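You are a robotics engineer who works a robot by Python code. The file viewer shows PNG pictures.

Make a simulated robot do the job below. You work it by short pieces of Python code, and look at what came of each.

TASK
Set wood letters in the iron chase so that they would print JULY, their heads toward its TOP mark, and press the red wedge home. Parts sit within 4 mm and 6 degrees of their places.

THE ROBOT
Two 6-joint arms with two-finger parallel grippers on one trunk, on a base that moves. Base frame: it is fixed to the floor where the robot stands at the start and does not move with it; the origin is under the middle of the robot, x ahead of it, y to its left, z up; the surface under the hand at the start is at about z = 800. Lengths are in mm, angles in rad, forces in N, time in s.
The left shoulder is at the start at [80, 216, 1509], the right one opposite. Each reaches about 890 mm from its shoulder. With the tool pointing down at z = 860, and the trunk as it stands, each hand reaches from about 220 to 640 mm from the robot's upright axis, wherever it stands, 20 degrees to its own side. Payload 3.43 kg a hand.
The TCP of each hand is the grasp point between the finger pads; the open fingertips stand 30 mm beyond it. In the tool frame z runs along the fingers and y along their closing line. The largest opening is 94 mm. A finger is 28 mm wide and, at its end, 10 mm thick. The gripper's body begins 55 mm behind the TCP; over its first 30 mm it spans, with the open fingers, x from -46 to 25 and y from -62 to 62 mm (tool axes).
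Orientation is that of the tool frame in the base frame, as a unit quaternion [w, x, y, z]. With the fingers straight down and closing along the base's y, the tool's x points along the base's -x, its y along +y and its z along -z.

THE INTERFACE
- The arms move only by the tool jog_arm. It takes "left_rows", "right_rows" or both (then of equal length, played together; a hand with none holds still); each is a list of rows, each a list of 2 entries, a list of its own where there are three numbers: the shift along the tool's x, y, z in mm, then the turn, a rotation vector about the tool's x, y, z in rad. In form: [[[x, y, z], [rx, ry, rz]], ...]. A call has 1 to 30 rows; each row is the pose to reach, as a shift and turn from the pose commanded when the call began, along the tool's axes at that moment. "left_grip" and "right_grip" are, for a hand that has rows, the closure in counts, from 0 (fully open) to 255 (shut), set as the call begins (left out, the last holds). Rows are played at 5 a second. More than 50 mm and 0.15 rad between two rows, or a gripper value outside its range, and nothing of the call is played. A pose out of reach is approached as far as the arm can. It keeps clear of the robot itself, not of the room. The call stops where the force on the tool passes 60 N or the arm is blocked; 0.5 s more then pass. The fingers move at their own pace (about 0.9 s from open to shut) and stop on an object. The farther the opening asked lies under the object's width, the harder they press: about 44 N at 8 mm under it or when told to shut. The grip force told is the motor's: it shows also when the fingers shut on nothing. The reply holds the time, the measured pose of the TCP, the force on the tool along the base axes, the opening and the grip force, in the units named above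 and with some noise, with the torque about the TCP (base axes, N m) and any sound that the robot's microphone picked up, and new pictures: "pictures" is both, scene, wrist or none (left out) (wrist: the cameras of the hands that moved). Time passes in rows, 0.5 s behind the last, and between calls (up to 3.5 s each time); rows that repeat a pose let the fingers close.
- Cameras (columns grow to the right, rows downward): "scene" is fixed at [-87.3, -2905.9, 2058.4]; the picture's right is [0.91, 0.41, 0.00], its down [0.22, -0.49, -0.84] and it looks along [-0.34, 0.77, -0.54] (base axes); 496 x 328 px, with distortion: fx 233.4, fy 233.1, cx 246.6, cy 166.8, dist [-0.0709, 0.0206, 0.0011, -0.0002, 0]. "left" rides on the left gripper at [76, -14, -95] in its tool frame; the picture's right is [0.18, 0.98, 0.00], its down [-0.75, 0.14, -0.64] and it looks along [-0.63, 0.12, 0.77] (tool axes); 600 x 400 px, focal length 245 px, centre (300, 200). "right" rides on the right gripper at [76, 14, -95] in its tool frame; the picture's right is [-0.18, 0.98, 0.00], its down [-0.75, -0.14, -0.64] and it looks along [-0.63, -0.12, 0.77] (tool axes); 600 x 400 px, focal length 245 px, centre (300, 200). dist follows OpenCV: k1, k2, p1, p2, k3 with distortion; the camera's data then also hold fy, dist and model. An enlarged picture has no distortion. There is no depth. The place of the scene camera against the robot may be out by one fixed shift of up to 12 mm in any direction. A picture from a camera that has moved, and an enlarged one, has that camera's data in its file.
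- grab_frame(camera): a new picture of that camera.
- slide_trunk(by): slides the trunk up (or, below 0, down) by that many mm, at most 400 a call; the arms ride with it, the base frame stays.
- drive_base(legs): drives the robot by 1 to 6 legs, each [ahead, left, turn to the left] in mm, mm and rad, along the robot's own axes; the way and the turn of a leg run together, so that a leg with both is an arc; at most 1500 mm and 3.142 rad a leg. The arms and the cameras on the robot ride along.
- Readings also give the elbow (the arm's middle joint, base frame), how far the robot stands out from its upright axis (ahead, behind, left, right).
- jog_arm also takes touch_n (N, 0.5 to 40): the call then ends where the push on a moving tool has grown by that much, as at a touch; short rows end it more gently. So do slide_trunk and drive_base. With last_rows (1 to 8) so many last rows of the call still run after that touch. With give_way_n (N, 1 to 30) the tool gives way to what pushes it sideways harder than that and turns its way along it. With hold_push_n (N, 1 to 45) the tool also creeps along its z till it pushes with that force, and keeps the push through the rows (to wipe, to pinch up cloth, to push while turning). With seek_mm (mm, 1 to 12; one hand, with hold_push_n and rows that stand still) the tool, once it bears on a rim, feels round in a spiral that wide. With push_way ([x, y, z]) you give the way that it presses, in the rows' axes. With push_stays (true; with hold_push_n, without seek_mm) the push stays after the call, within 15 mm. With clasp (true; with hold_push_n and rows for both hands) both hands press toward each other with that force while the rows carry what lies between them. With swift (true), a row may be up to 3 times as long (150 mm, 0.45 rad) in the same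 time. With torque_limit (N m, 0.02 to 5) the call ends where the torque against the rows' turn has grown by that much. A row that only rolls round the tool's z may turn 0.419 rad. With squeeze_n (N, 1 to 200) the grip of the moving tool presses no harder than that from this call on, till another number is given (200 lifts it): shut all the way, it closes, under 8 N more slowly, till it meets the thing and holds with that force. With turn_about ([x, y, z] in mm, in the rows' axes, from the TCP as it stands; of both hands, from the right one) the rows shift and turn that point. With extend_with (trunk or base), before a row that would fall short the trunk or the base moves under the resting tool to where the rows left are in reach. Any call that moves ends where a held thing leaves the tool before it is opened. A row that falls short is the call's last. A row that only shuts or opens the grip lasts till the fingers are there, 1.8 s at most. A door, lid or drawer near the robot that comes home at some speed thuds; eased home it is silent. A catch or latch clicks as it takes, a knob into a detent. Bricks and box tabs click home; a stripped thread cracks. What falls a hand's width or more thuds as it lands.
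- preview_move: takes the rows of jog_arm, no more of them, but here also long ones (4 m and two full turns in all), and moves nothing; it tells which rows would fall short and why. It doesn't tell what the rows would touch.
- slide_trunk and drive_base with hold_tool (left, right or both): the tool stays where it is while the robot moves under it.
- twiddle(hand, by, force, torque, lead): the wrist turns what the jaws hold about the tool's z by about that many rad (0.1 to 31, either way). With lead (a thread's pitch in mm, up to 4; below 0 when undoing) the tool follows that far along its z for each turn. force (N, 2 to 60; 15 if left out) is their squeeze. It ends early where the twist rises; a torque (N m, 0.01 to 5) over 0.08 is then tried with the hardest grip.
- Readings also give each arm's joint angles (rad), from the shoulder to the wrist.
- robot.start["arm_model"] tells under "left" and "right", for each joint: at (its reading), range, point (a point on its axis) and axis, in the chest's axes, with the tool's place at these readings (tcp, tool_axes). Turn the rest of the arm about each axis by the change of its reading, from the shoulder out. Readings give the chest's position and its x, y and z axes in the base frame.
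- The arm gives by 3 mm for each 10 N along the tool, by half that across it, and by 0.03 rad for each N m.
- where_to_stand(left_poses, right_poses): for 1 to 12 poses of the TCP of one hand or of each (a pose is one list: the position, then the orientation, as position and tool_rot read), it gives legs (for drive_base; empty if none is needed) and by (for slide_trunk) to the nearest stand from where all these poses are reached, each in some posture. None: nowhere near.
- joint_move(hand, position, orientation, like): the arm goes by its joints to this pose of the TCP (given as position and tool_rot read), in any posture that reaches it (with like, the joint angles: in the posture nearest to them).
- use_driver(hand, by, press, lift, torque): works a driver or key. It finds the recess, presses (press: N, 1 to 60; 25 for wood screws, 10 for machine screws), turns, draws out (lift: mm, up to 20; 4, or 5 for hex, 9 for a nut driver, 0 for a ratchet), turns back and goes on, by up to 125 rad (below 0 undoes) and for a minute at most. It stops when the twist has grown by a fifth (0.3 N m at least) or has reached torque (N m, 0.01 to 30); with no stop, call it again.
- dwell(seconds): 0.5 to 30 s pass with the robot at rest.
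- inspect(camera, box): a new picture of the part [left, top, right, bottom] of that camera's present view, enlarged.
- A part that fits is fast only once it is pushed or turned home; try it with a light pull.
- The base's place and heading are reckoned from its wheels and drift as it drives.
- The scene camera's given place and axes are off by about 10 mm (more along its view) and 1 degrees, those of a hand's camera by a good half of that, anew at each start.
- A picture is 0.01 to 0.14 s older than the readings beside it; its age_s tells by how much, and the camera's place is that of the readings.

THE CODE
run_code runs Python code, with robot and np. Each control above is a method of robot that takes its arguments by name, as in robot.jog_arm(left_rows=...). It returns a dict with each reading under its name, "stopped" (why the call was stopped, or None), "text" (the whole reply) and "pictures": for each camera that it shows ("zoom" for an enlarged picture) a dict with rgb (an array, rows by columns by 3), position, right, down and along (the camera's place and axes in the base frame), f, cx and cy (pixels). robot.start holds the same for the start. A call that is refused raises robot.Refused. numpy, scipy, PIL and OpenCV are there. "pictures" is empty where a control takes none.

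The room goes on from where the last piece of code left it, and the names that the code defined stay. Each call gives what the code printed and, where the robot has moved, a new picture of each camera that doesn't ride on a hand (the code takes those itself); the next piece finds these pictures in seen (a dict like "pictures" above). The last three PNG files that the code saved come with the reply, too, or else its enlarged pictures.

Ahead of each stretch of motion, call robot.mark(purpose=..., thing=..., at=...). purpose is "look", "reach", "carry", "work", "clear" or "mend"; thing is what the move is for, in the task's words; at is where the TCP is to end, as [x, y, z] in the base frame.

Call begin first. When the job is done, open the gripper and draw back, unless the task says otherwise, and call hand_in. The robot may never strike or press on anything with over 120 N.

Request:
begin()

```text
The code runs in /workdir/runs/start0.
clock: 0.0
left_position: [418.7, 191.9, 1019.3]
left_tool_rot: [0.0, 0.001, 1.0, -0.001]
left_wrist_force: [0.8, 0.2, -0.5]
left_wrist_torque: [0.01, 0.02, -0.02]
left_finger_gap: 94.2
left_grasp_force: 0.0
left_joint angles: [-0.068, -0.023, 0.0, 1.957, 0.0, -1.934, 0.068]
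left_elbow: [109.9, 212.6, 1143.9]
right_position: [607.4, -248.1, 1112.4]
right_tool_rot: [0.0, -0.001, 1.0, 0.0]
right_wrist_force: [0.3, -0.3, 0.2]
right_wrist_torque: [0.02, 0.02, 0.02]
right_finger_gap: 94.1
right_grasp_force: 0.1
right_joint angles: [0.061, 0.56, 0.0, 1.433, 0.0, -1.993, -0.061]
right_elbow: [304.6, -228.5, 1220.7]
trunk travel left (down, up): [-840.0, 0.0]
robot x, y, heading: [-0.1, -0.4, 0.001]
stands out: [654.0, 371.0, 378.0, 310.0]
chest position: [0.2, -0.5, 1509.4]
chest axes: [[1.0, 0.0, -0.0002], [0.0, 1.0, 0.0], [0.0002, 0.0, 1.0]]
at 0 s; pictures: scene
```

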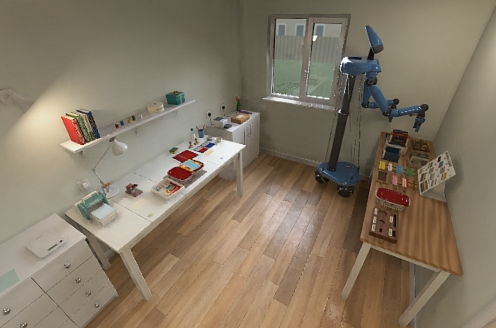

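```python
from PIL import Image
import json
def save(p,name,s=1):
    im=Image.fromarray(p['rgb'])
    if s!=1: im=im.resize((int(im.width*s),int(im.height*s)),Image.LANCZOS)
    im.save(name)
print(robot.start.keys())
print(robot.start['arm_model'])
L=robot.grab_frame(camera='left'); R=robot.grab_frame(camera='right')
print(L['text'])
pl=L['pictures']['left']; pr=R['pictures']['right']
print({k:v for k,v in pl.items() if k!='rgb'})
print({k:v for k,v in pr.items() if k!='rgb'})
save(pl,'l.png',2); save(pr,'r.png',2)
Z=robot.inspect(camera='scene',box=[350,110,470,200])
save(Z['pictures']['zoom'],'z.png')
print({k:v for k,v in Z['pictures']['zoom'].items() if k!='rgb'})
```

```text
dict_keys(['stopped', 'text', 'clock', 'left_position', 'left_tool_rot', 'left_wrist_force', 'left_wrist_torque', 'left_finger_gap', 'left_grasp_force', 'left_joint angles', 'left_elbow', 'right_position', 'right_tool_rot', 'right_wrist_force', 'right_wrist_torque', 'right_finger_gap', 'right_grasp_force', 'right_joint angles', 'right_elbow', 'trunk travel left (down, up)', 'robot x, y, heading', 'stands out', 'chest position', 'chest axes', 'pictures', 'arm_model'])
{'left': {'at': [-0.06877, -0.02182, 0.0, 1.95686, -0.00087, -1.93435, 0.06737], 'range': [[-1.8675, 1.8675], [-1.15192, 2.16421], [0.0, 0.0], [0.03491, 2.56563], [-2.86234, 2.86234], [-2.00713, 2.00713], [-3.00197, 3.00197]], 'point': [[79.6, 215.6, 102.1], [79.6, 215.6, 0.2], [77.3, 215.8, -108.5], [108.8, 213.6, -362.9], [216.6, 206.2, -361.3], [417.9, 192.4, -284.3], [418.0, 192.4, -354.3]], 'axis': [[-0.0002, 0.0, 1.0], [-0.0687, -0.9976, 0.0], [0.0, 0.0, 0.0], [-0.0687, -0.9976, 0.0], [-0.9321, 0.0642, -0.3564], [-0.0684, -0.9977, -0.0008], [-0.001, -0.0007, 1.0]], 'slides': [False, False, False, False, False, False, False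], 'tcp': [418.1, 192.5, -489.3], 'tool_axes': [[-1.0, 0.001, -0.001], [0.001, 1.0, 0.0007], [0.001, 0.0007, -1.0]]}, 'right': {'at': [0.06056, 0.56077, 0.0, 1.43326, -0.00017, -1.99386, -0.06056], 'range': [[-1.8675, 1.8675], [-1.15192, 2.16421], [0.0, 0.0], [0.03491, 2.56563], [-2.86234, 2.86234], [-2.00713, 2.00713], [-3.00197, 3.00197]], 'point': [[79.6, -215.6, 102.1], [79.6, -215.6, 0.2], [137.4, -219.1, -91.8], [303.4, -229.2, -287.0], [411.1, -235.7, -279.0], [607.6, -247.6, -190.2], [607.6, -247.6, -260.2]], 'axis': [[0.0002, 0.0, -1.0], [-0.0605, -0.9982, 0.0], [0.0, 0.0, 0.0], [-0.0605, -0.9982, 0.0], [0.91, -0.0552, 0.4109], [-0.0606, -0.9982, 0.0001], [0.0003, -0.0001, -1.0]], 'slides': [False, False, False, False, False, False, False], 'tcp': [607.6, -247.6, -395.2], 'tool_axes': [[-1.0, 0.0001, -0.0003], [0.0001, 1.0, -0.0001], [0.0003, -0.0001, -1.0]]}}
taken
{'position': array([ 342.7,  179.3, 1111.9]), 'right': array([-1.832e-01,  9.831e-01,  4.000e-04]), 'down': array([0.7532, 0.14  , 0.6428]), 'along': array([ 0.6318,  0.118 , -0.7661]), 'f': 245.3, 'cx': 300.0, 'cy': 200.0, 'age_s': 0.105}
{'position': array([ 531.1, -234.2, 1208.2]), 'right': array([ 1.835e-01,  9.830e-01, -2.000e-04]), 'down': array([ 0.7538, -0.1406,  0.6419]), 'along': array([ 0.631 , -0.1179, -0.7668]), 'f': 245.3, 'cx': 300.0, 'cy': 200.0, 'age_s': 0.118}
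{'position': array([  -87.3, -2905.9,  2058.4]), 'right': array([0.9133, 0.4073, 0.    ]), 'down': array([ 0.2207, -0.4948, -0.8405]), 'along': array([-0.3424,  0.7676, -0.5418]), 'f': 795.4, 'cx': -333.2, 'cy': 205.8, 'age_s': 0.126}
at 0 s; pictures: l.png, r.png, z.png
```

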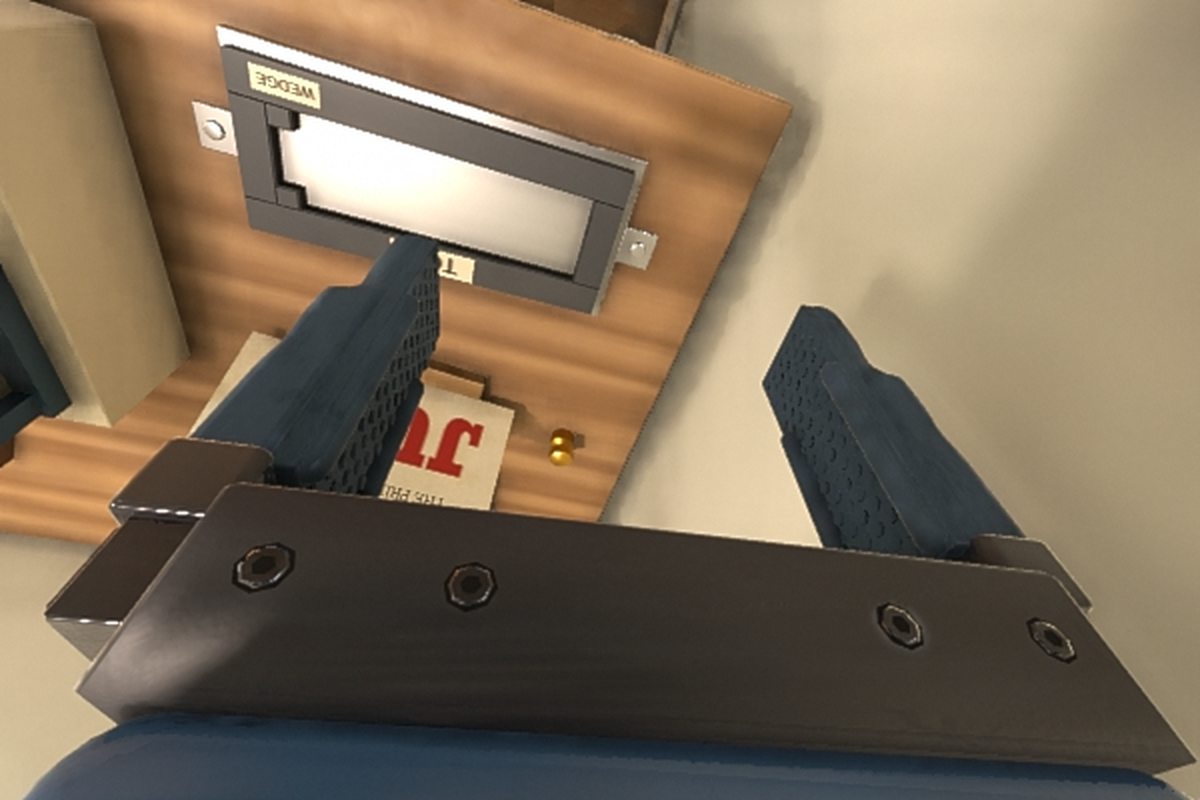

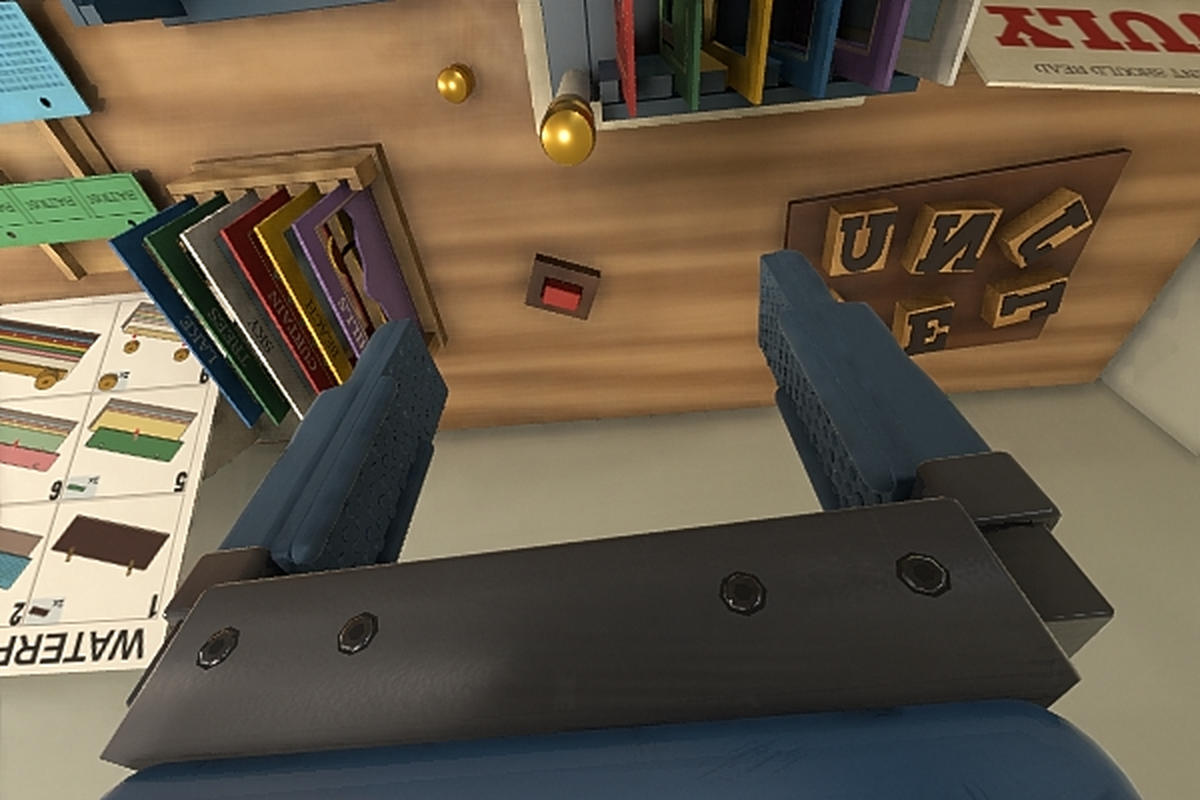

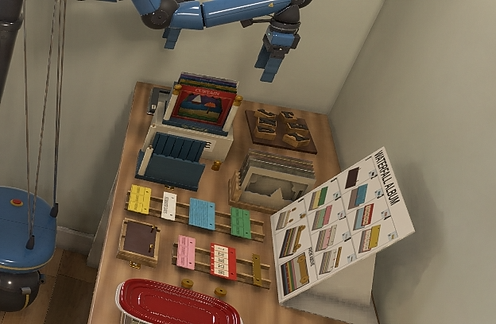

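```python
def zoom(cam,box,name,s=1,rot=False):
    Z=robot.inspect(camera=cam,box=box)['pictures']['zoom']
    im=Image.fromarray(Z['rgb'])
    if s!=1: im=im.resize((int(im.width*s),int(im.height*s)),Image.LANCZOS)
    if rot: im=im.rotate(180)
    im.save(name)
    print(name,Z['rgb'].shape,{k:v for k,v in Z.items() if k!='rgb'})
    return Z
zR1=zoom('right',[385,65,580,195],'a.png',2)
zR2=zoom('right',[245,118,320,168],'b.png',2)
zL1=zoom('left',[90,5,336,169],'c.png',2)
```

```text
a.png (400, 600, 3) {'position': array([ 531.1, -234.2, 1208.2]), 'right': array([ 1.835e-01,  9.830e-01, -2.000e-04]), 'down': array([ 0.7538, -0.1406,  0.6419]), 'along': array([ 0.631 , -0.1179, -0.7668]), 'f': 754.9, 'cx': -261.5, 'cy': 415.4, 'age_s': 0.118}
b.png (400, 600, 3) {'position': array([ 531.1, -234.2, 1208.2]), 'right': array([ 1.835e-01,  9.830e-01, -2.000e-04]), 'down': array([ 0.7538, -0.1406,  0.6419]), 'along': array([ 0.631 , -0.1179, -0.7668]), 'f': 1962.7, 'cx': 440.0, 'cy': 656.0, 'age_s': 0.118}
c.png (400, 600, 3) {'position': array([ 342.7,  179.3, 1111.9]), 'right': array([-1.832e-01,  9.831e-01,  4.000e-04]), 'down': array([0.7532, 0.14  , 0.6428]), 'along': array([ 0.6318,  0.118 , -0.7661]), 'f': 598.4, 'cx': 512.2, 'cy': 475.6, 'age_s': 0.105}
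at 0 s; pictures: a.png, b.png, c.png
```

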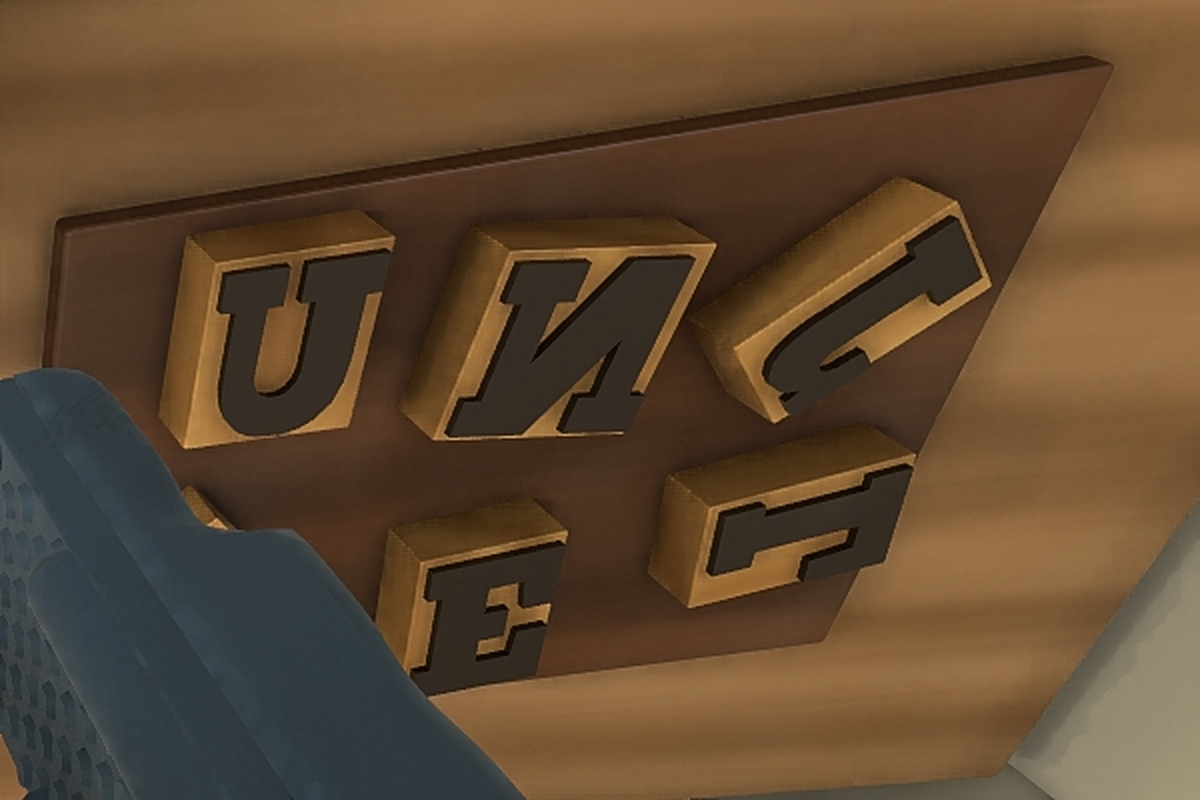

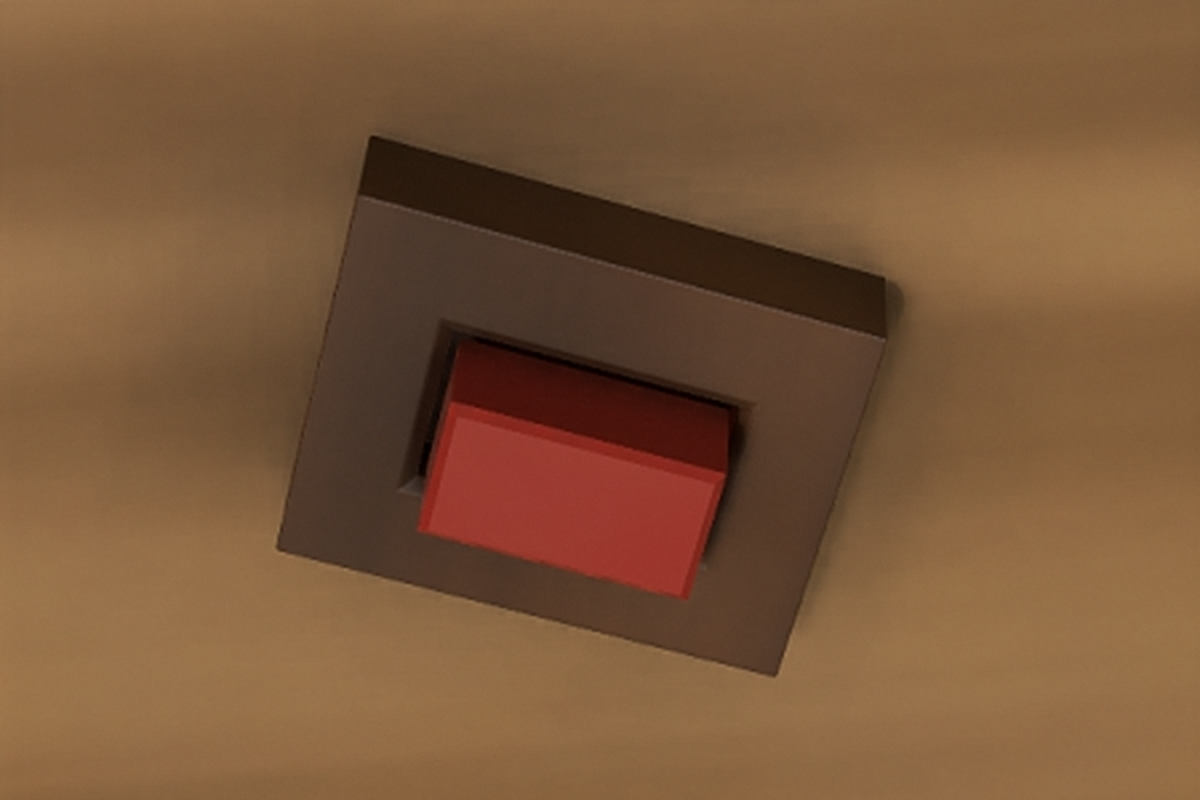

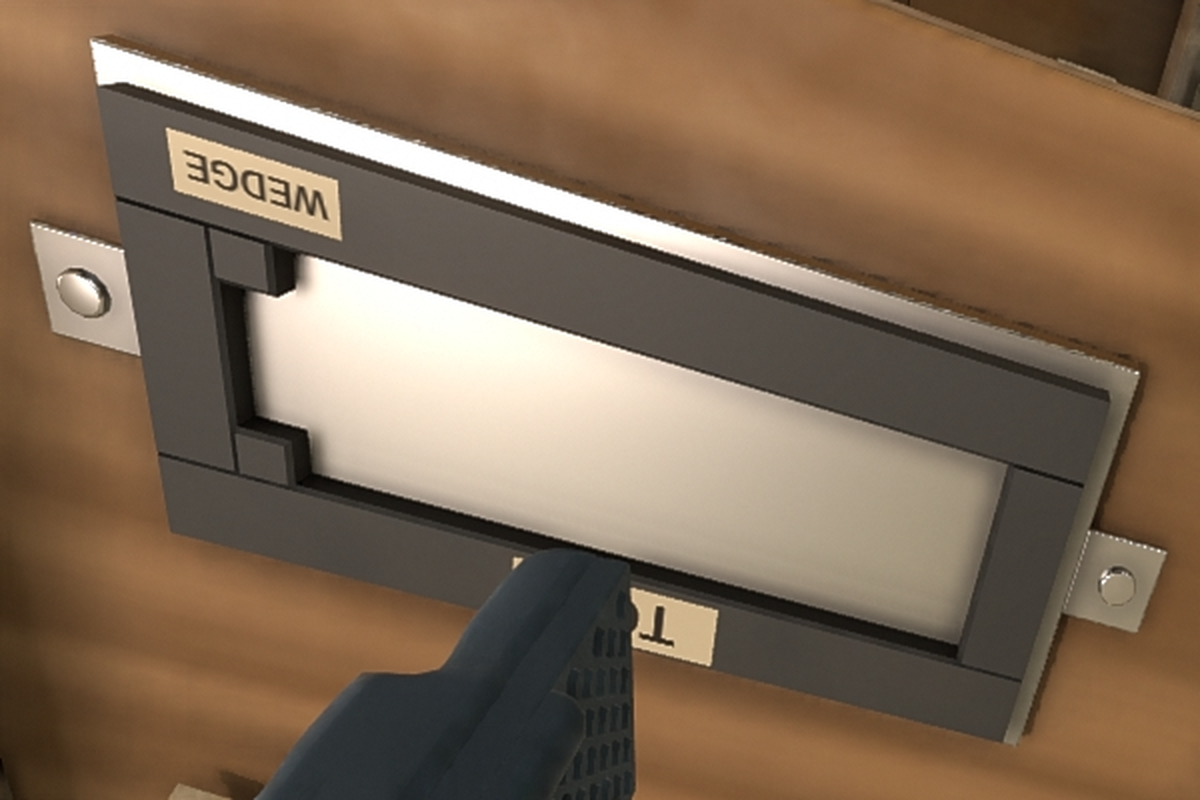

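```python
import cv2
from PIL import ImageDraw
def ray(p,u,v):
    d=p['along']+p['right']*(u-p['cx'])/p['f']+p['down']*(v-p['cy'])/p['f']
    return d
def hit(p,u,v,z):
    d=ray(p,u,v); t=(z-p['position'][2])/d[2]
    return p['position']+t*d
def proj(p,P):
    P=np.asarray(P,float)-p['position']
    w=P@p['along']
    return np.stack([p['cx']+p['f']*(P@p['right'])/w, p['cy']+p['f']*(P@p['down'])/w],-1)
def ortho(p,x0,x1,y0,y1,z,s=2,grid=50,name=None):
    # up = +x, left = +y
    H=int((x1-x0)*s); W=int((y1-y0)*s)
    X=x1-(np.arange(H)+.5)/s; Y=y1-(np.arange(W)+.5)/s
    XX,YY=np.meshgrid(X,Y,indexing='ij')
    P=np.stack([XX,YY,np.full_like(XX,z)],-1)
    uv=proj(p,P).astype(np.float32)-0.5
    im=cv2.remap(p['rgb'],uv[...,0],uv[...,1],cv2.INTER_CUBIC)
    im[((P-p['position'])@p['along'])<=0]=0
    I=Image.fromarray(im); d=ImageDraw.Draw(I,'RGBA')
    if grid:
        for x in np.arange(np.ceil(x0/grid)*grid,x1,grid):
            d.line([(0,(x1-x)*s),(W,(x1-x)*s)],fill=(0,255,255,70)); d.text((2,(x1-x)*s),str(int(x)),fill=(255,255,0,255))
        for y in np.arange(np.ceil(y0/grid)*grid,y1,grid):
            d.line([((y1-y)*s,0),((y1-y)*s,H)],fill=(0,255,255,70)); d.text(((y1-y)*s+2,2),str(int(y)),fill=(255,255,0,255))
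    if name: I.save(name)
    return I
ortho(pl,250,950,-400,350,800,1.4,50,'a.png')
ortho(pr,450,1000,-600,250,800,1.4,50,'b.png')
zS=zoom('scene',[375,120,435,160],'c.png',2)
```

```text
c.png (324, 496, 3) {'position': array([  -87.3, -2905.9,  2058.4]), 'right': array([0.9133, 0.4073, 0.    ]), 'down': array([ 0.2207, -0.4948, -0.8405]), 'along': array([-0.3424,  0.7676, -0.5418]), 'f': 1762.0, 'cx': -990.1, 'cy': 374.2, 'age_s': 0.126}
at 0 s; pictures: a.png, b.png, c.png
```

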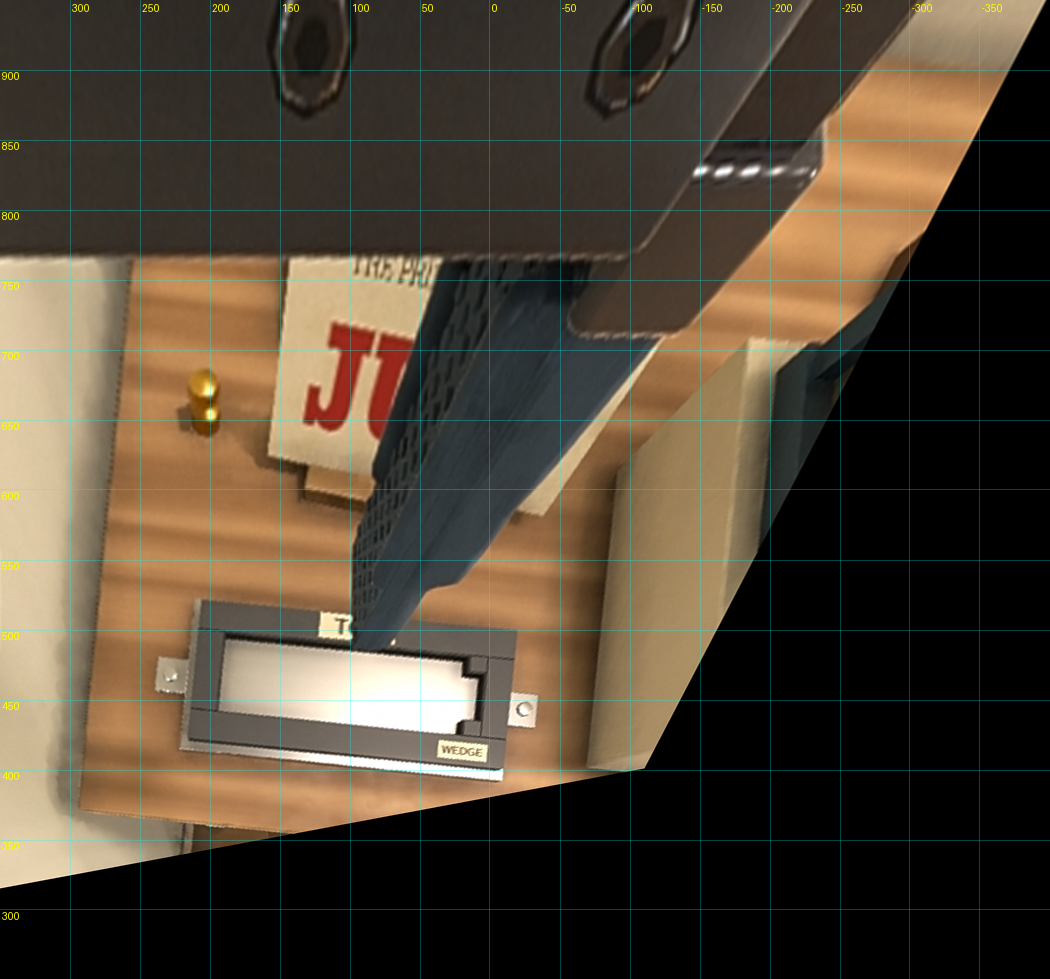

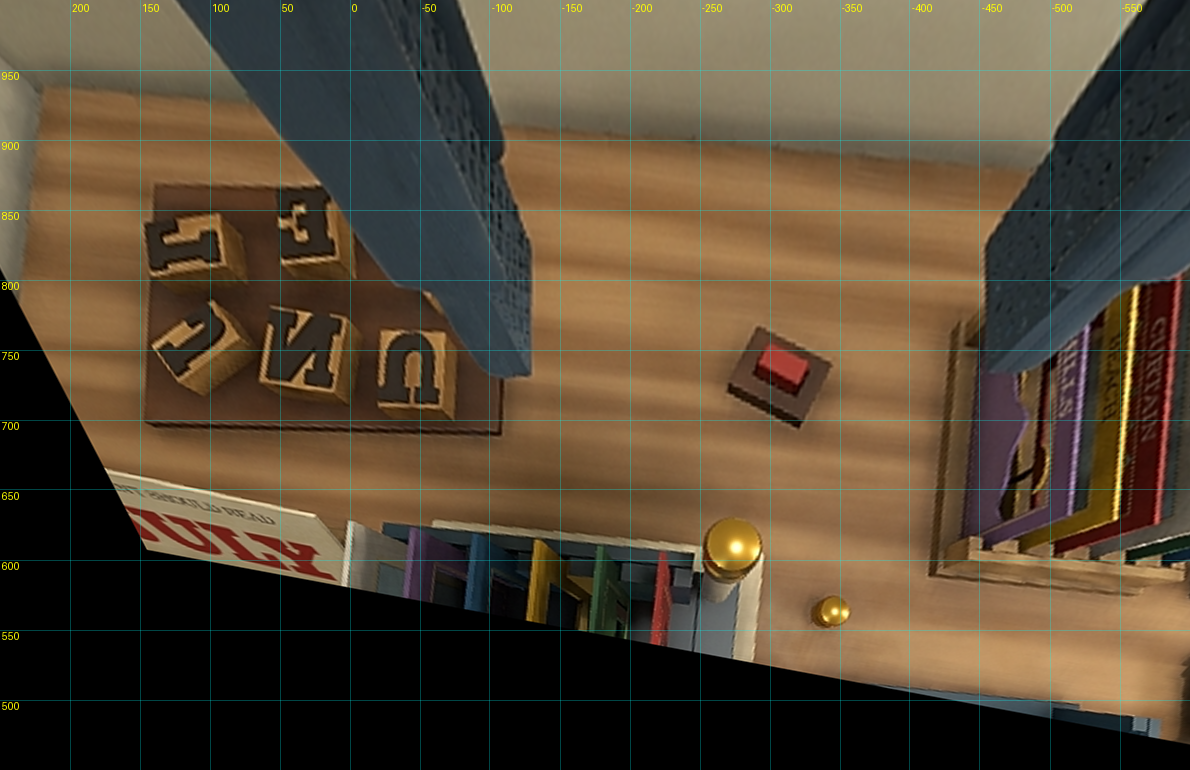

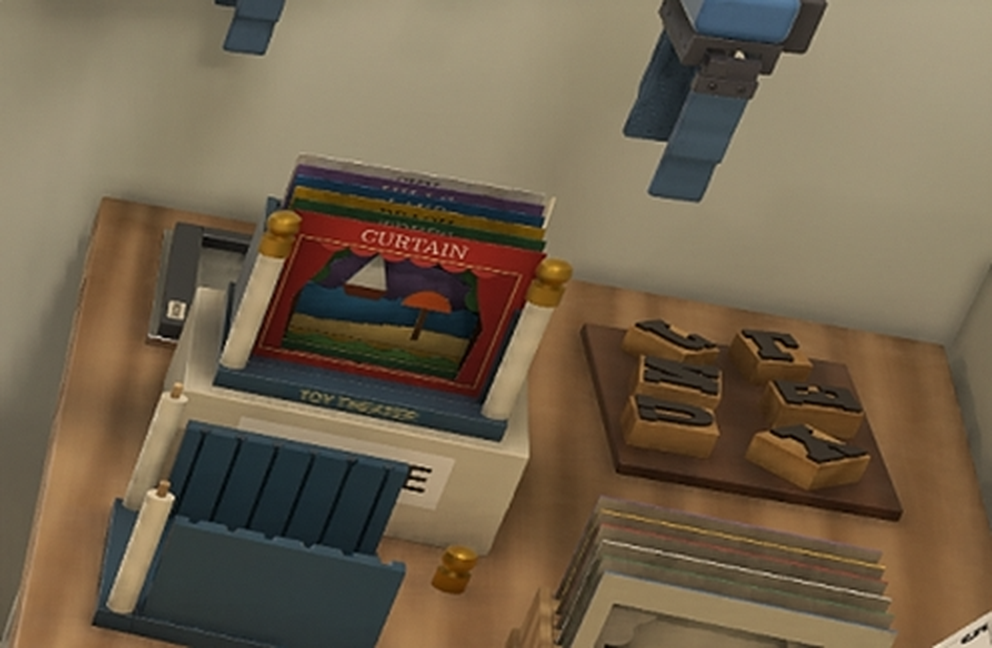

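```python
zS2=zoom('scene',[295,130,415,210],'a.png',2)
zS3=zoom('scene',[300,15,480,135],'b.png',2)
zS4=zoom('scene',[370,90,460,150],'c.png',2)
```

```text
a.png (324, 496, 3) {'position': array([  -87.3, -2905.9,  2058.4]), 'right': array([0.9133, 0.4073, 0.    ]), 'down': array([ 0.2207, -0.4948, -0.8405]), 'along': array([-0.3424,  0.7676, -0.5418]), 'f': 911.6, 'cx': -187.9, 'cy': 149.7, 'age_s': 0.126}
b.png (324, 496, 3) {'position': array([  -87.3, -2905.9,  2058.4]), 'right': array([0.9133, 0.4073, 0.    ]), 'down': array([ 0.2207, -0.4948, -0.8405]), 'along': array([-0.3424,  0.7676, -0.5418]), 'f': 579.5, 'cx': -128.2, 'cy': 403.7, 'age_s': 0.126}
c.png (324, 496, 3) {'position': array([  -87.3, -2905.9,  2058.4]), 'right': array([0.9133, 0.4073, 0.    ]), 'down': array([ 0.2207, -0.4948, -0.8405]), 'along': array([-0.3424,  0.7676, -0.5418]), 'f': 1162.7, 'cx': -627.1, 'cy': 408.1, 'age_s': 0.126}
at 0 s; pictures: a.png, b.png, c.png
```

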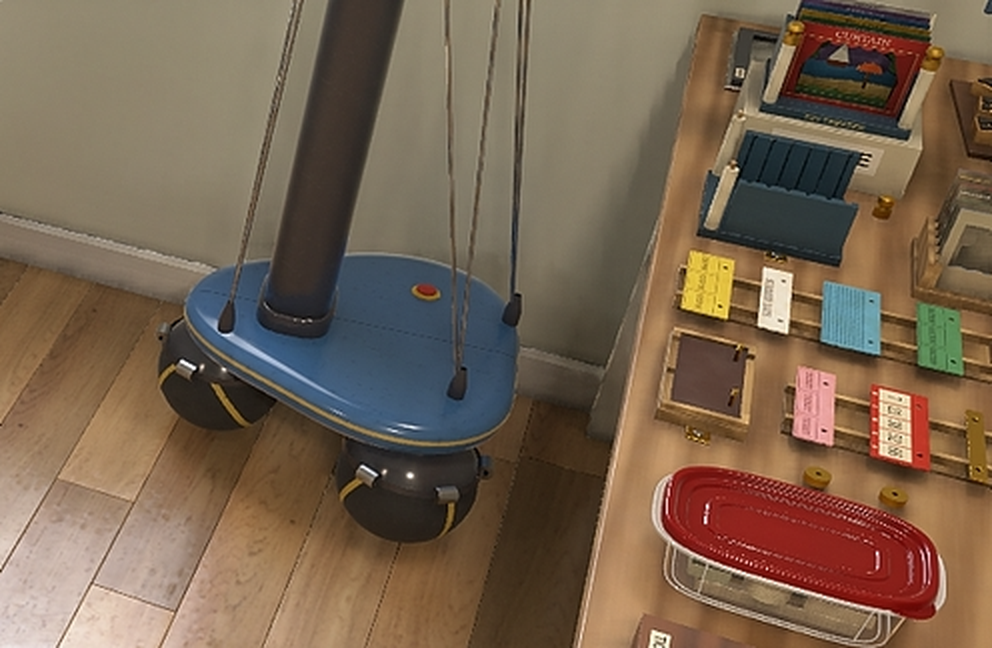

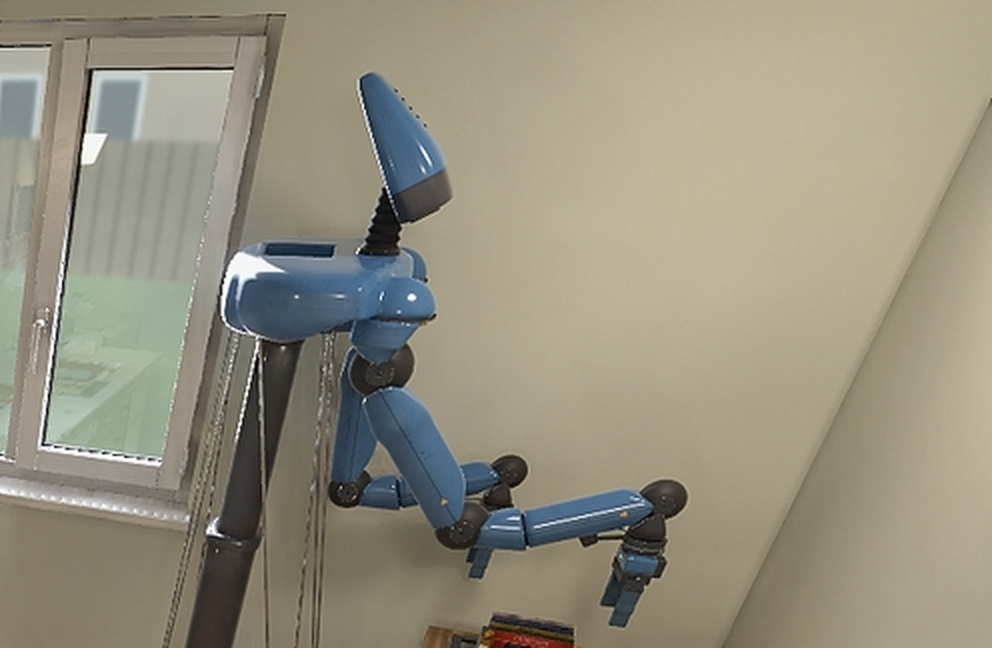

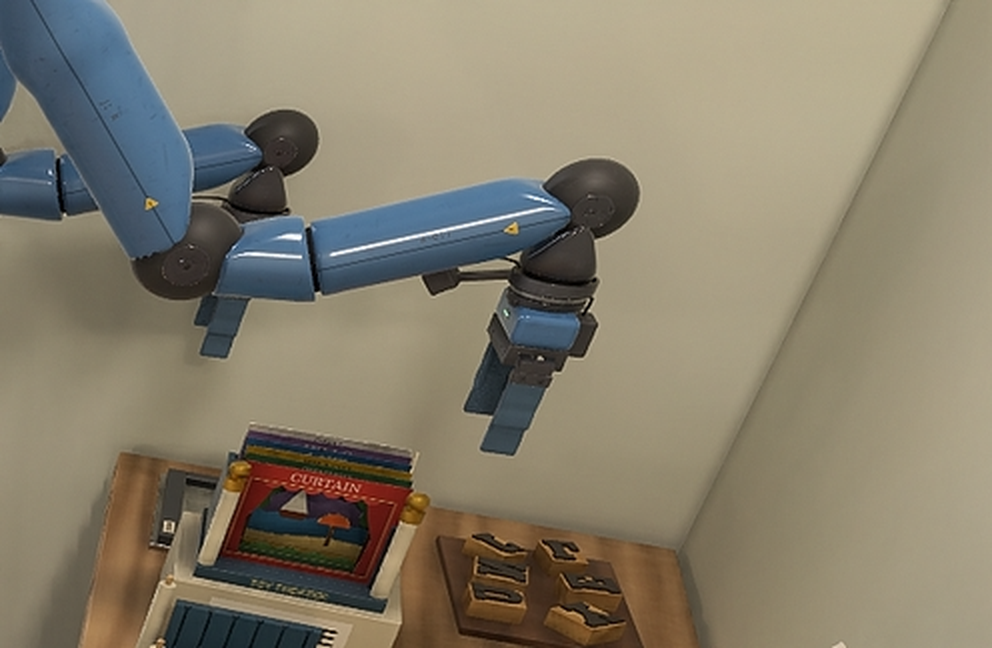

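```python
np.set_printoptions(precision=1,suppress=True)
def tri(obs):
    A=np.zeros((3,3)); b=np.zeros(3)
    for p,u,v in obs:
        d=ray(p,u,v); d/=np.linalg.norm(d); M=np.eye(3)-np.outer(d,d); A+=M; b+=M@p['position']
    X=np.linalg.solve(A,b)
    res=[]
    for p,u,v in obs:
        d=ray(p,u,v); d/=np.linalg.norm(d); M=np.eye(3)-np.outer(d,d); res.append(np.linalg.norm(M@(X-p['position'])))
    return X,np.array(res)
print('knob',tri([(pr,284,68.5),(zS,276.5,135)]))
print('sky top',tri([(pr,477,42),(zS,277.5,99)]))
print('red top',tri([(pr,316,57),(zS,272,125)]))
# card right edge plane from left cam, intersect right-cam ray
def plane_hit(p,a,b,q,u,v):
    n=np.cross(ray(p,*a),ray(p,*b)); d=ray(q,u,v)
    t=((p['position']-q['position'])@n)/(d@n); return q['position']+t*d
print('card top right',plane_hit(pl,(126,166),(97.5,214),pr,492.5,43.5))
print('card bottom right',plane_hit(pr,(492.5,43.5),(483,26),pl,126,166))
print('table corner',tri([(pl,396,52),(zS,51.5,99)]), hit(pl,396,52,800))
print('table far corner',tri([(pr,550,190),(zS,473,173)]), hit(pr,550,190,800))
print('board corner',tri([(pr,395,101),(zS,309,234)]), hit(pr,395,101,800))
# wall base, base front
for uv in [(10,258),(160,292),(530,392),(595,405),(600,440)]:
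    print('floor',uv,hit(zS2,uv[0]/2,uv[1]/2,0))
for uv in [(457,395),(512,322),(228,328),(515,390),(480,440)]:
    print('base',uv,hit(zS2,uv[0]/2,uv[1]/2,300),hit(zS2,uv[0]/2,uv[1]/2,250))
print(hit(zS2,405/2,480/2,100),hit(zS2,215/2,375/2,100))
from scipy.spatial.transform import Rotation as Rot
R0=np.diag([-1.,1,-1])
def Rdown(yaw): return Rot.from_euler('z',yaw,degrees=True).as_matrix()@R0
def quat(R):
    q=Rot.from_matrix(R).as_quat(); return [q[3],q[0],q[1],q[2]]
def pose(P,yaw): return [float(a) for a in list(P)+quat(Rdown(yaw))]
r=robot.where_to_stand(left_poses=[pose([460,160,845],-6),pose([460,20,845],-6),pose([810,-65,845],0),pose([810,90,845],0),pose([810,90,1000],0),pose([460,160,1000],-6)])
print(r['text'])
r=robot.where_to_stand(right_poses=[pose([460,160,845],-6),pose([460,20,845],-6),pose([810,-65,845],0),pose([810,90,845],0),pose([730,-305,850],0)])
print(r['text'])
```

```text
knob (array([ 571.7, -251.2, 1050.1]), array([9.9, 9.9]))
sky top (array([ 577.6, -152.9, 1064.7]), array([12.7, 12.7]))
red top (array([ 567.5, -232.1, 1056.1]), array([9.3, 9.3]))
card top right [608.9 -37.7 897.1]
card bottom right [572.3 -29.9 813. ]
table corner (array([377.7, 270.1, 857.5]), array([11.8, 11.8])) [371.3 292.4 800. ]
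table far corner (array([937.4, 202.9, 842.7]), array([30.9, 30.9])) [936.3 223.7 800. ]
board corner (array([ 683.1, -126.8,  861.9]), array([16.7, 16.7])) [ 689.4 -107.1  800. ]
floor (10, 258) [-694.3  500.5    0. ]
floor (160, 292) [-373.6  494.1    0. ]
floor (530, 392) [344.3 421.5   0. ]
floor (595, 405) [458.9 426.    0. ]
floor (600, 440) [467.3 309.    0. ]
base (457, 395) [ 171.9 -121.6  300. ] [179.2 -42.4 250. ]
base (512, 322) [247.2 150.3 300. ] [256.8 237.2 250. ]
base (228, 328) [-202.9  -71.1  300. ] [-206.2    9.5  250. ]
base (515, 390) [258.6 -67.4 300. ] [268.4  13.3 250. ]
base (480, 440) [ 212.2 -237.3  300. ] [ 220.7 -161.4  250. ]
[ 133.9 -107.9  100. ] [-214.    79.5  100. ]
legs: None
by: None
legs: [[150.0, -150.0, 0.0], [0.0, 0.0, 1.047]]
by: -200.0
at 0 s; pictures: scene
```

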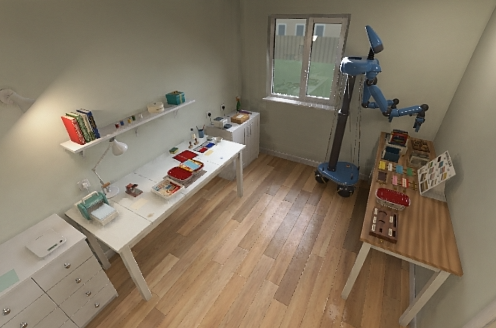

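```python
from scipy.optimize import least_squares
cor=[(hit(pl,396,52,800),(51.5,99)),(hit(pr,550,190,800),(473,173)),(hit(pr,395,102,806),(309,233)),(hit(pr,565.5,76,806),(291,162)),(hit(zL1,45.5,20,803),(73.5,169))]
def rotcam(p,rv):
    Rm=Rot.from_rotvec(rv).as_matrix(); q=dict(p)
    for k in('right','down','along'): q[k]=Rm@p[k]
    return q
f=lambda rv: np.concatenate([proj(rotcam(zS,rv),P)-uv for P,uv in cor]+[rv*60])
s=least_squares(f,np.zeros(3)); rvS=s.x; print(np.degrees(rvS),s.fun)
cS=rotcam(zS,rvS); cS2=rotcam(zS2,rvS); cS4=rotcam(zS4,rvS); cS3=rotcam(zS3,rvS)
print('knob',tri([(pr,284,68.5),(cS,276.5,135)]))
print('sky top',tri([(pr,477,42),(cS,277.5,99)]))
print('red top',tri([(pr,316,57),(cS,272,125)]))
print('sky top near',hit(cS,151,77,1030))
for uv in [(10,258),(160,292),(530,392),(595,405),(600,440)]:
    print('floor',uv,hit(cS2,uv[0]/2,uv[1]/2,0))
for uv in [(457,395),(512,322),(228,328),(515,390),(480,440)]:
    print('base',uv,hit(cS2,uv[0]/2,uv[1]/2,300),hit(cS2,uv[0]/2,uv[1]/2,350))
print(hit(cS2,405/2,480/2,120),hit(cS2,215/2,375/2,120))
for n,P in [('rtcp',[607.4,-248.1,1112.4]),('rw',[607.6,-248,1318]),('re',[304.6,-228.5,1220.7]),('lw',[418,192,1224])]:
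    print(n,proj(cS4,P)*2)
zS5=zoom('scene',[320,55,420,205],'a.png',3)
zL2=zoom('left',[280,0,460,120],'b.png',2)
zL3=zoom('left',[60,130,330,310],'c.png',2,True)
```

```text
[-0.8  0.7  0.2] [ 1.  -2.9 -6.9 -1.9  2.5  1.3  2.   1.4  2.4  2.1 -0.8  0.7  0.2]
knob (array([ 567.3, -253.2, 1004.6]), array([3.1, 3.1]))
sky top (array([ 581. , -115. , 1001.6]), array([1.3, 1.3]))
red top (array([ 563.8, -228.8, 1007.9]), array([3., 3.]))
sky top near [ 414.6 -171.3 1030. ]
floor (10, 258) [-717.   408.8    0. ]
floor (160, 292) [-401.6  397.8    0. ]
floor (530, 392) [300.7 317.3   0. ]
floor (595, 405) [412.3 320.    0. ]
floor (600, 440) [421.2 207.9   0. ]
base (457, 395) [ 137.7 -206.4  300. ] [ 131.3 -283.2  350. ]
base (512, 322) [209.8  52.2 300. ] [201.3 -32.  350. ]
base (228, 328) [-229.1 -152.5  300. ] [-225.1 -230.8  350. ]
base (515, 390) [ 222.  -155.9  300. ] [ 213.2 -234.1  350. ]
base (480, 440) [ 177.6 -317.9  300. ] [ 170.1 -391.4  350. ]
[  96.8 -217.   120. ] [-241.3  -33.9  120. ]
rtcp [509.1 405.8]
rw [597.  201.1]
re [196.3 253.8]
lw [286.9 144.2]
a.png (324, 496, 3) {'position': array([  -87.3, -2905.9,  2058.4]), 'right': array([0.9, 0.4, 0. ]), 'down': array([ 0.2, -0.5, -0.8]), 'along': array([-0.3,  0.8, -0.5]), 'f': 481.3, 'cx': -16.2, 'cy': 242.7, 'age_s': 0.126}
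b.png (400, 600, 3) {'position': array([ 342.7,  179.3, 1111.9]), 'right': array([-0.2,  1. ,  0. ]), 'down': array([0.8, 0.1, 0.6]), 'along': array([ 0.6,  0.1, -0.8]), 'f': 817.8, 'cx': 66.7, 'cy': 666.7, 'age_s': 0.105}
c.png (400, 600, 3) {'position': array([ 342.7,  179.3, 1111.9]), 'right': array([-0.2,  1. ,  0. ]), 'down': array([0.8, 0.1, 0.6]), 'along': array([ 0.6,  0.1, -0.8]), 'f': 545.2, 'cx': 533.3, 'cy': 155.6, 'age_s': 0.105}
at 0 s; pictures: a.png, b.png, c.png
```

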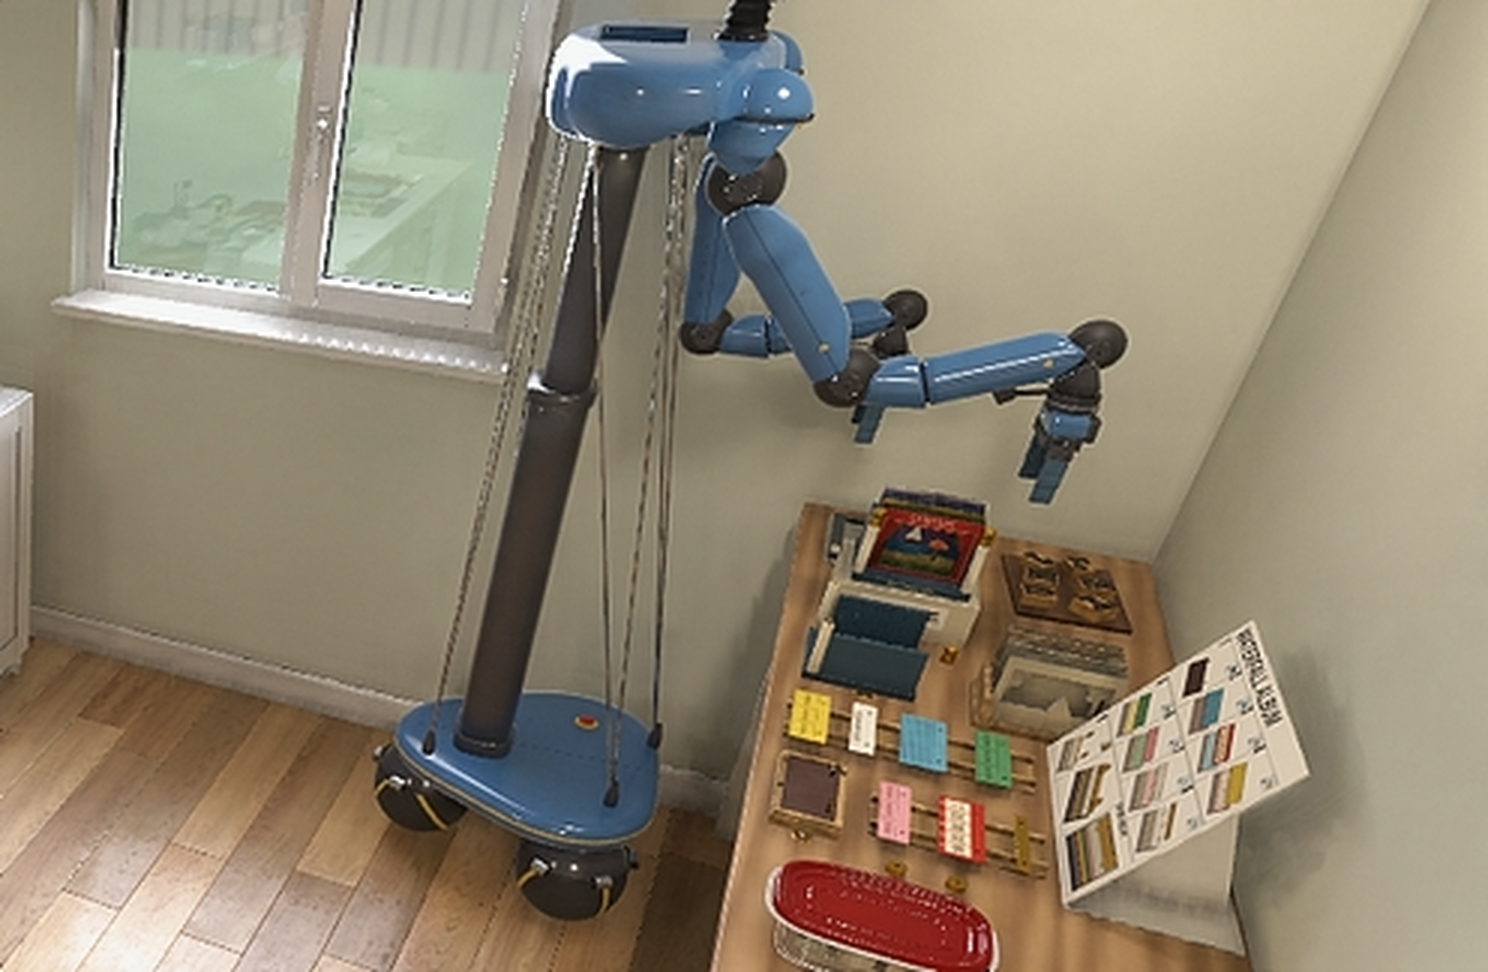

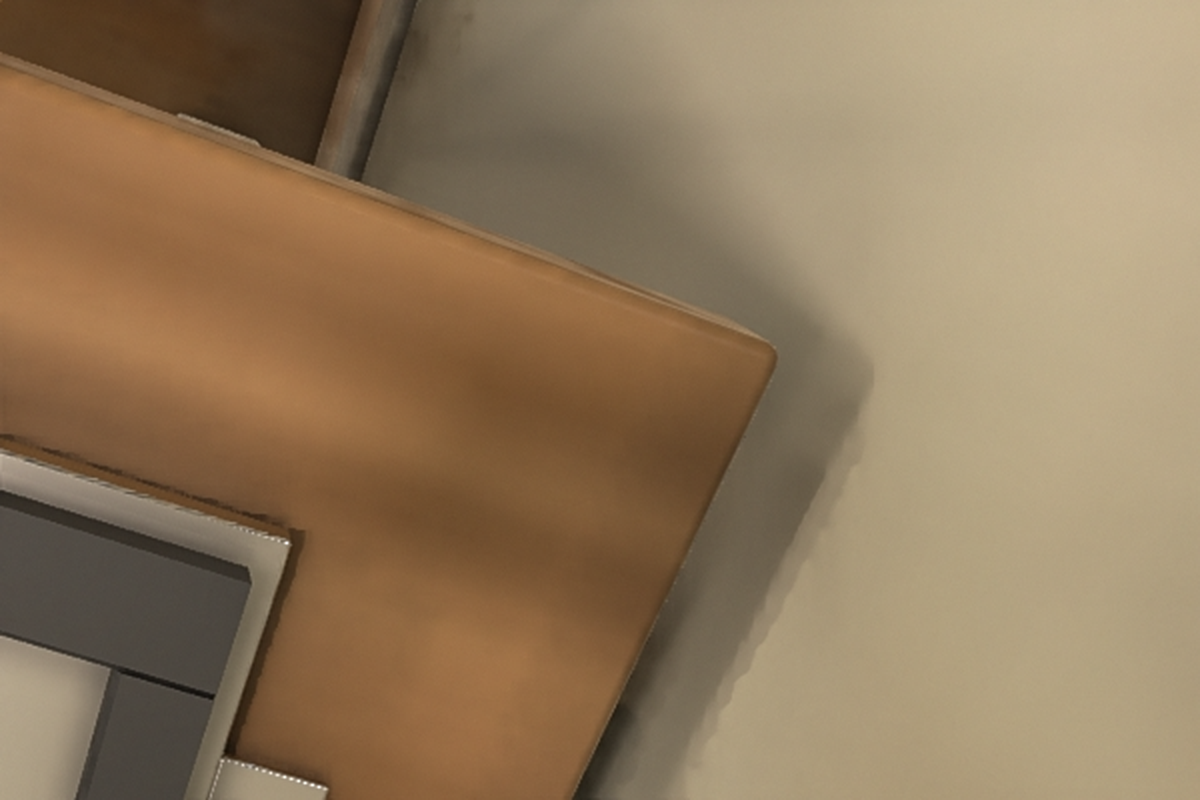

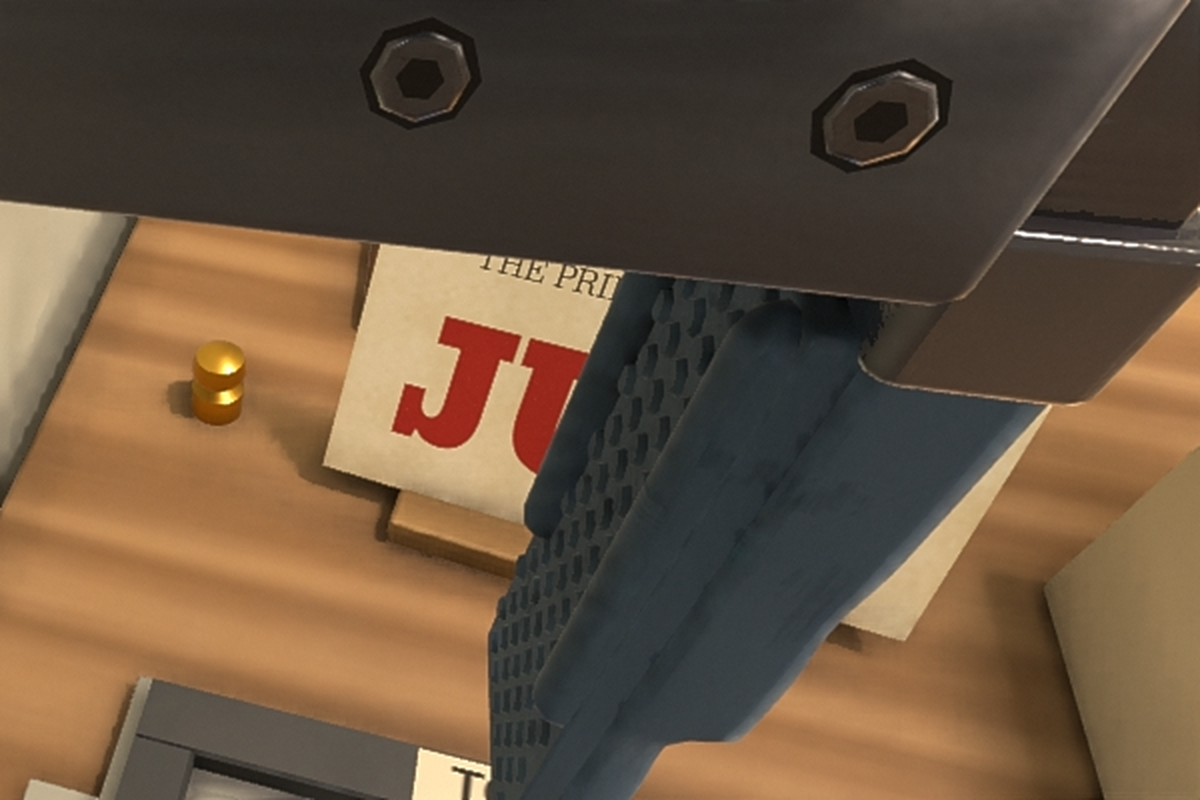

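```python
print('wall',hit(zL2,315/2,165/2,0),hit(zL2,362/2,180/2,90),hit(zL2,415/2,0,90))
def vert(p,bot,top,zb):
    B=hit(p,bot[0]/2,bot[1]/2,zb); d=ray(p,top[0]/2,top[1]/2)
    t=((B-p['position'])[:2]@d[:2])/(d[:2]@d[:2]); return B,p['position']+t*d
print('board',vert(zR1,(1093,56),(1113,66),800))
print('U',vert(zR1,(188,236),(214,262),806),vert(zR1,(358,210),(395,236),806))
print('L',vert(zR1,(668,474),(712,508),806))
print('holder',vert(zR2,(371,136),(359,196),800))
print('wedge',vert(zR2,(460,342),(450,402),815))
print('chase',vert(zL1,(312,474),(300,486),803),vert(zL1,(258,416),(237,428),803))
a=ortho(zR1,670,860,-130,140,832,4,20,'a.png')
b=ortho(cS,670,880,-150,150,832,4,20,'b.png')
c=ortho(zL1,380,530,-40,250,815,4,20,'c.png')
```

```text
wall [409.3 294.7   0. ] [405.6 310.6  90. ] [331.8 316.4  90. ]
board (array([695.1, 140.5, 800. ]), array([695.8, 140.2, 806.7]))
U (array([696.9, -76.3, 806. ]), array([697.1, -76.5, 824.7])) (array([698.1, -33.8, 806. ]), array([698. , -33.7, 826.2]))
L (array([792.7,  68.2, 806. ]), array([792.8,  68.2, 826.5]))
holder (array([ 693.4, -320.7,  800. ]), array([ 693.5, -320.5,  815.2]))
wedge (array([ 711.7, -314.2,  815. ]), array([ 711.8, -314.1,  829. ]))
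chase (array([475.8,  21.3, 803. ]), array([476.2,  21.6, 810.5])) (array([463.6,  11. , 803. ]), array([463.4,  10.9, 813. ]))
at 0 s; pictures: a.png, b.png, c.png
```

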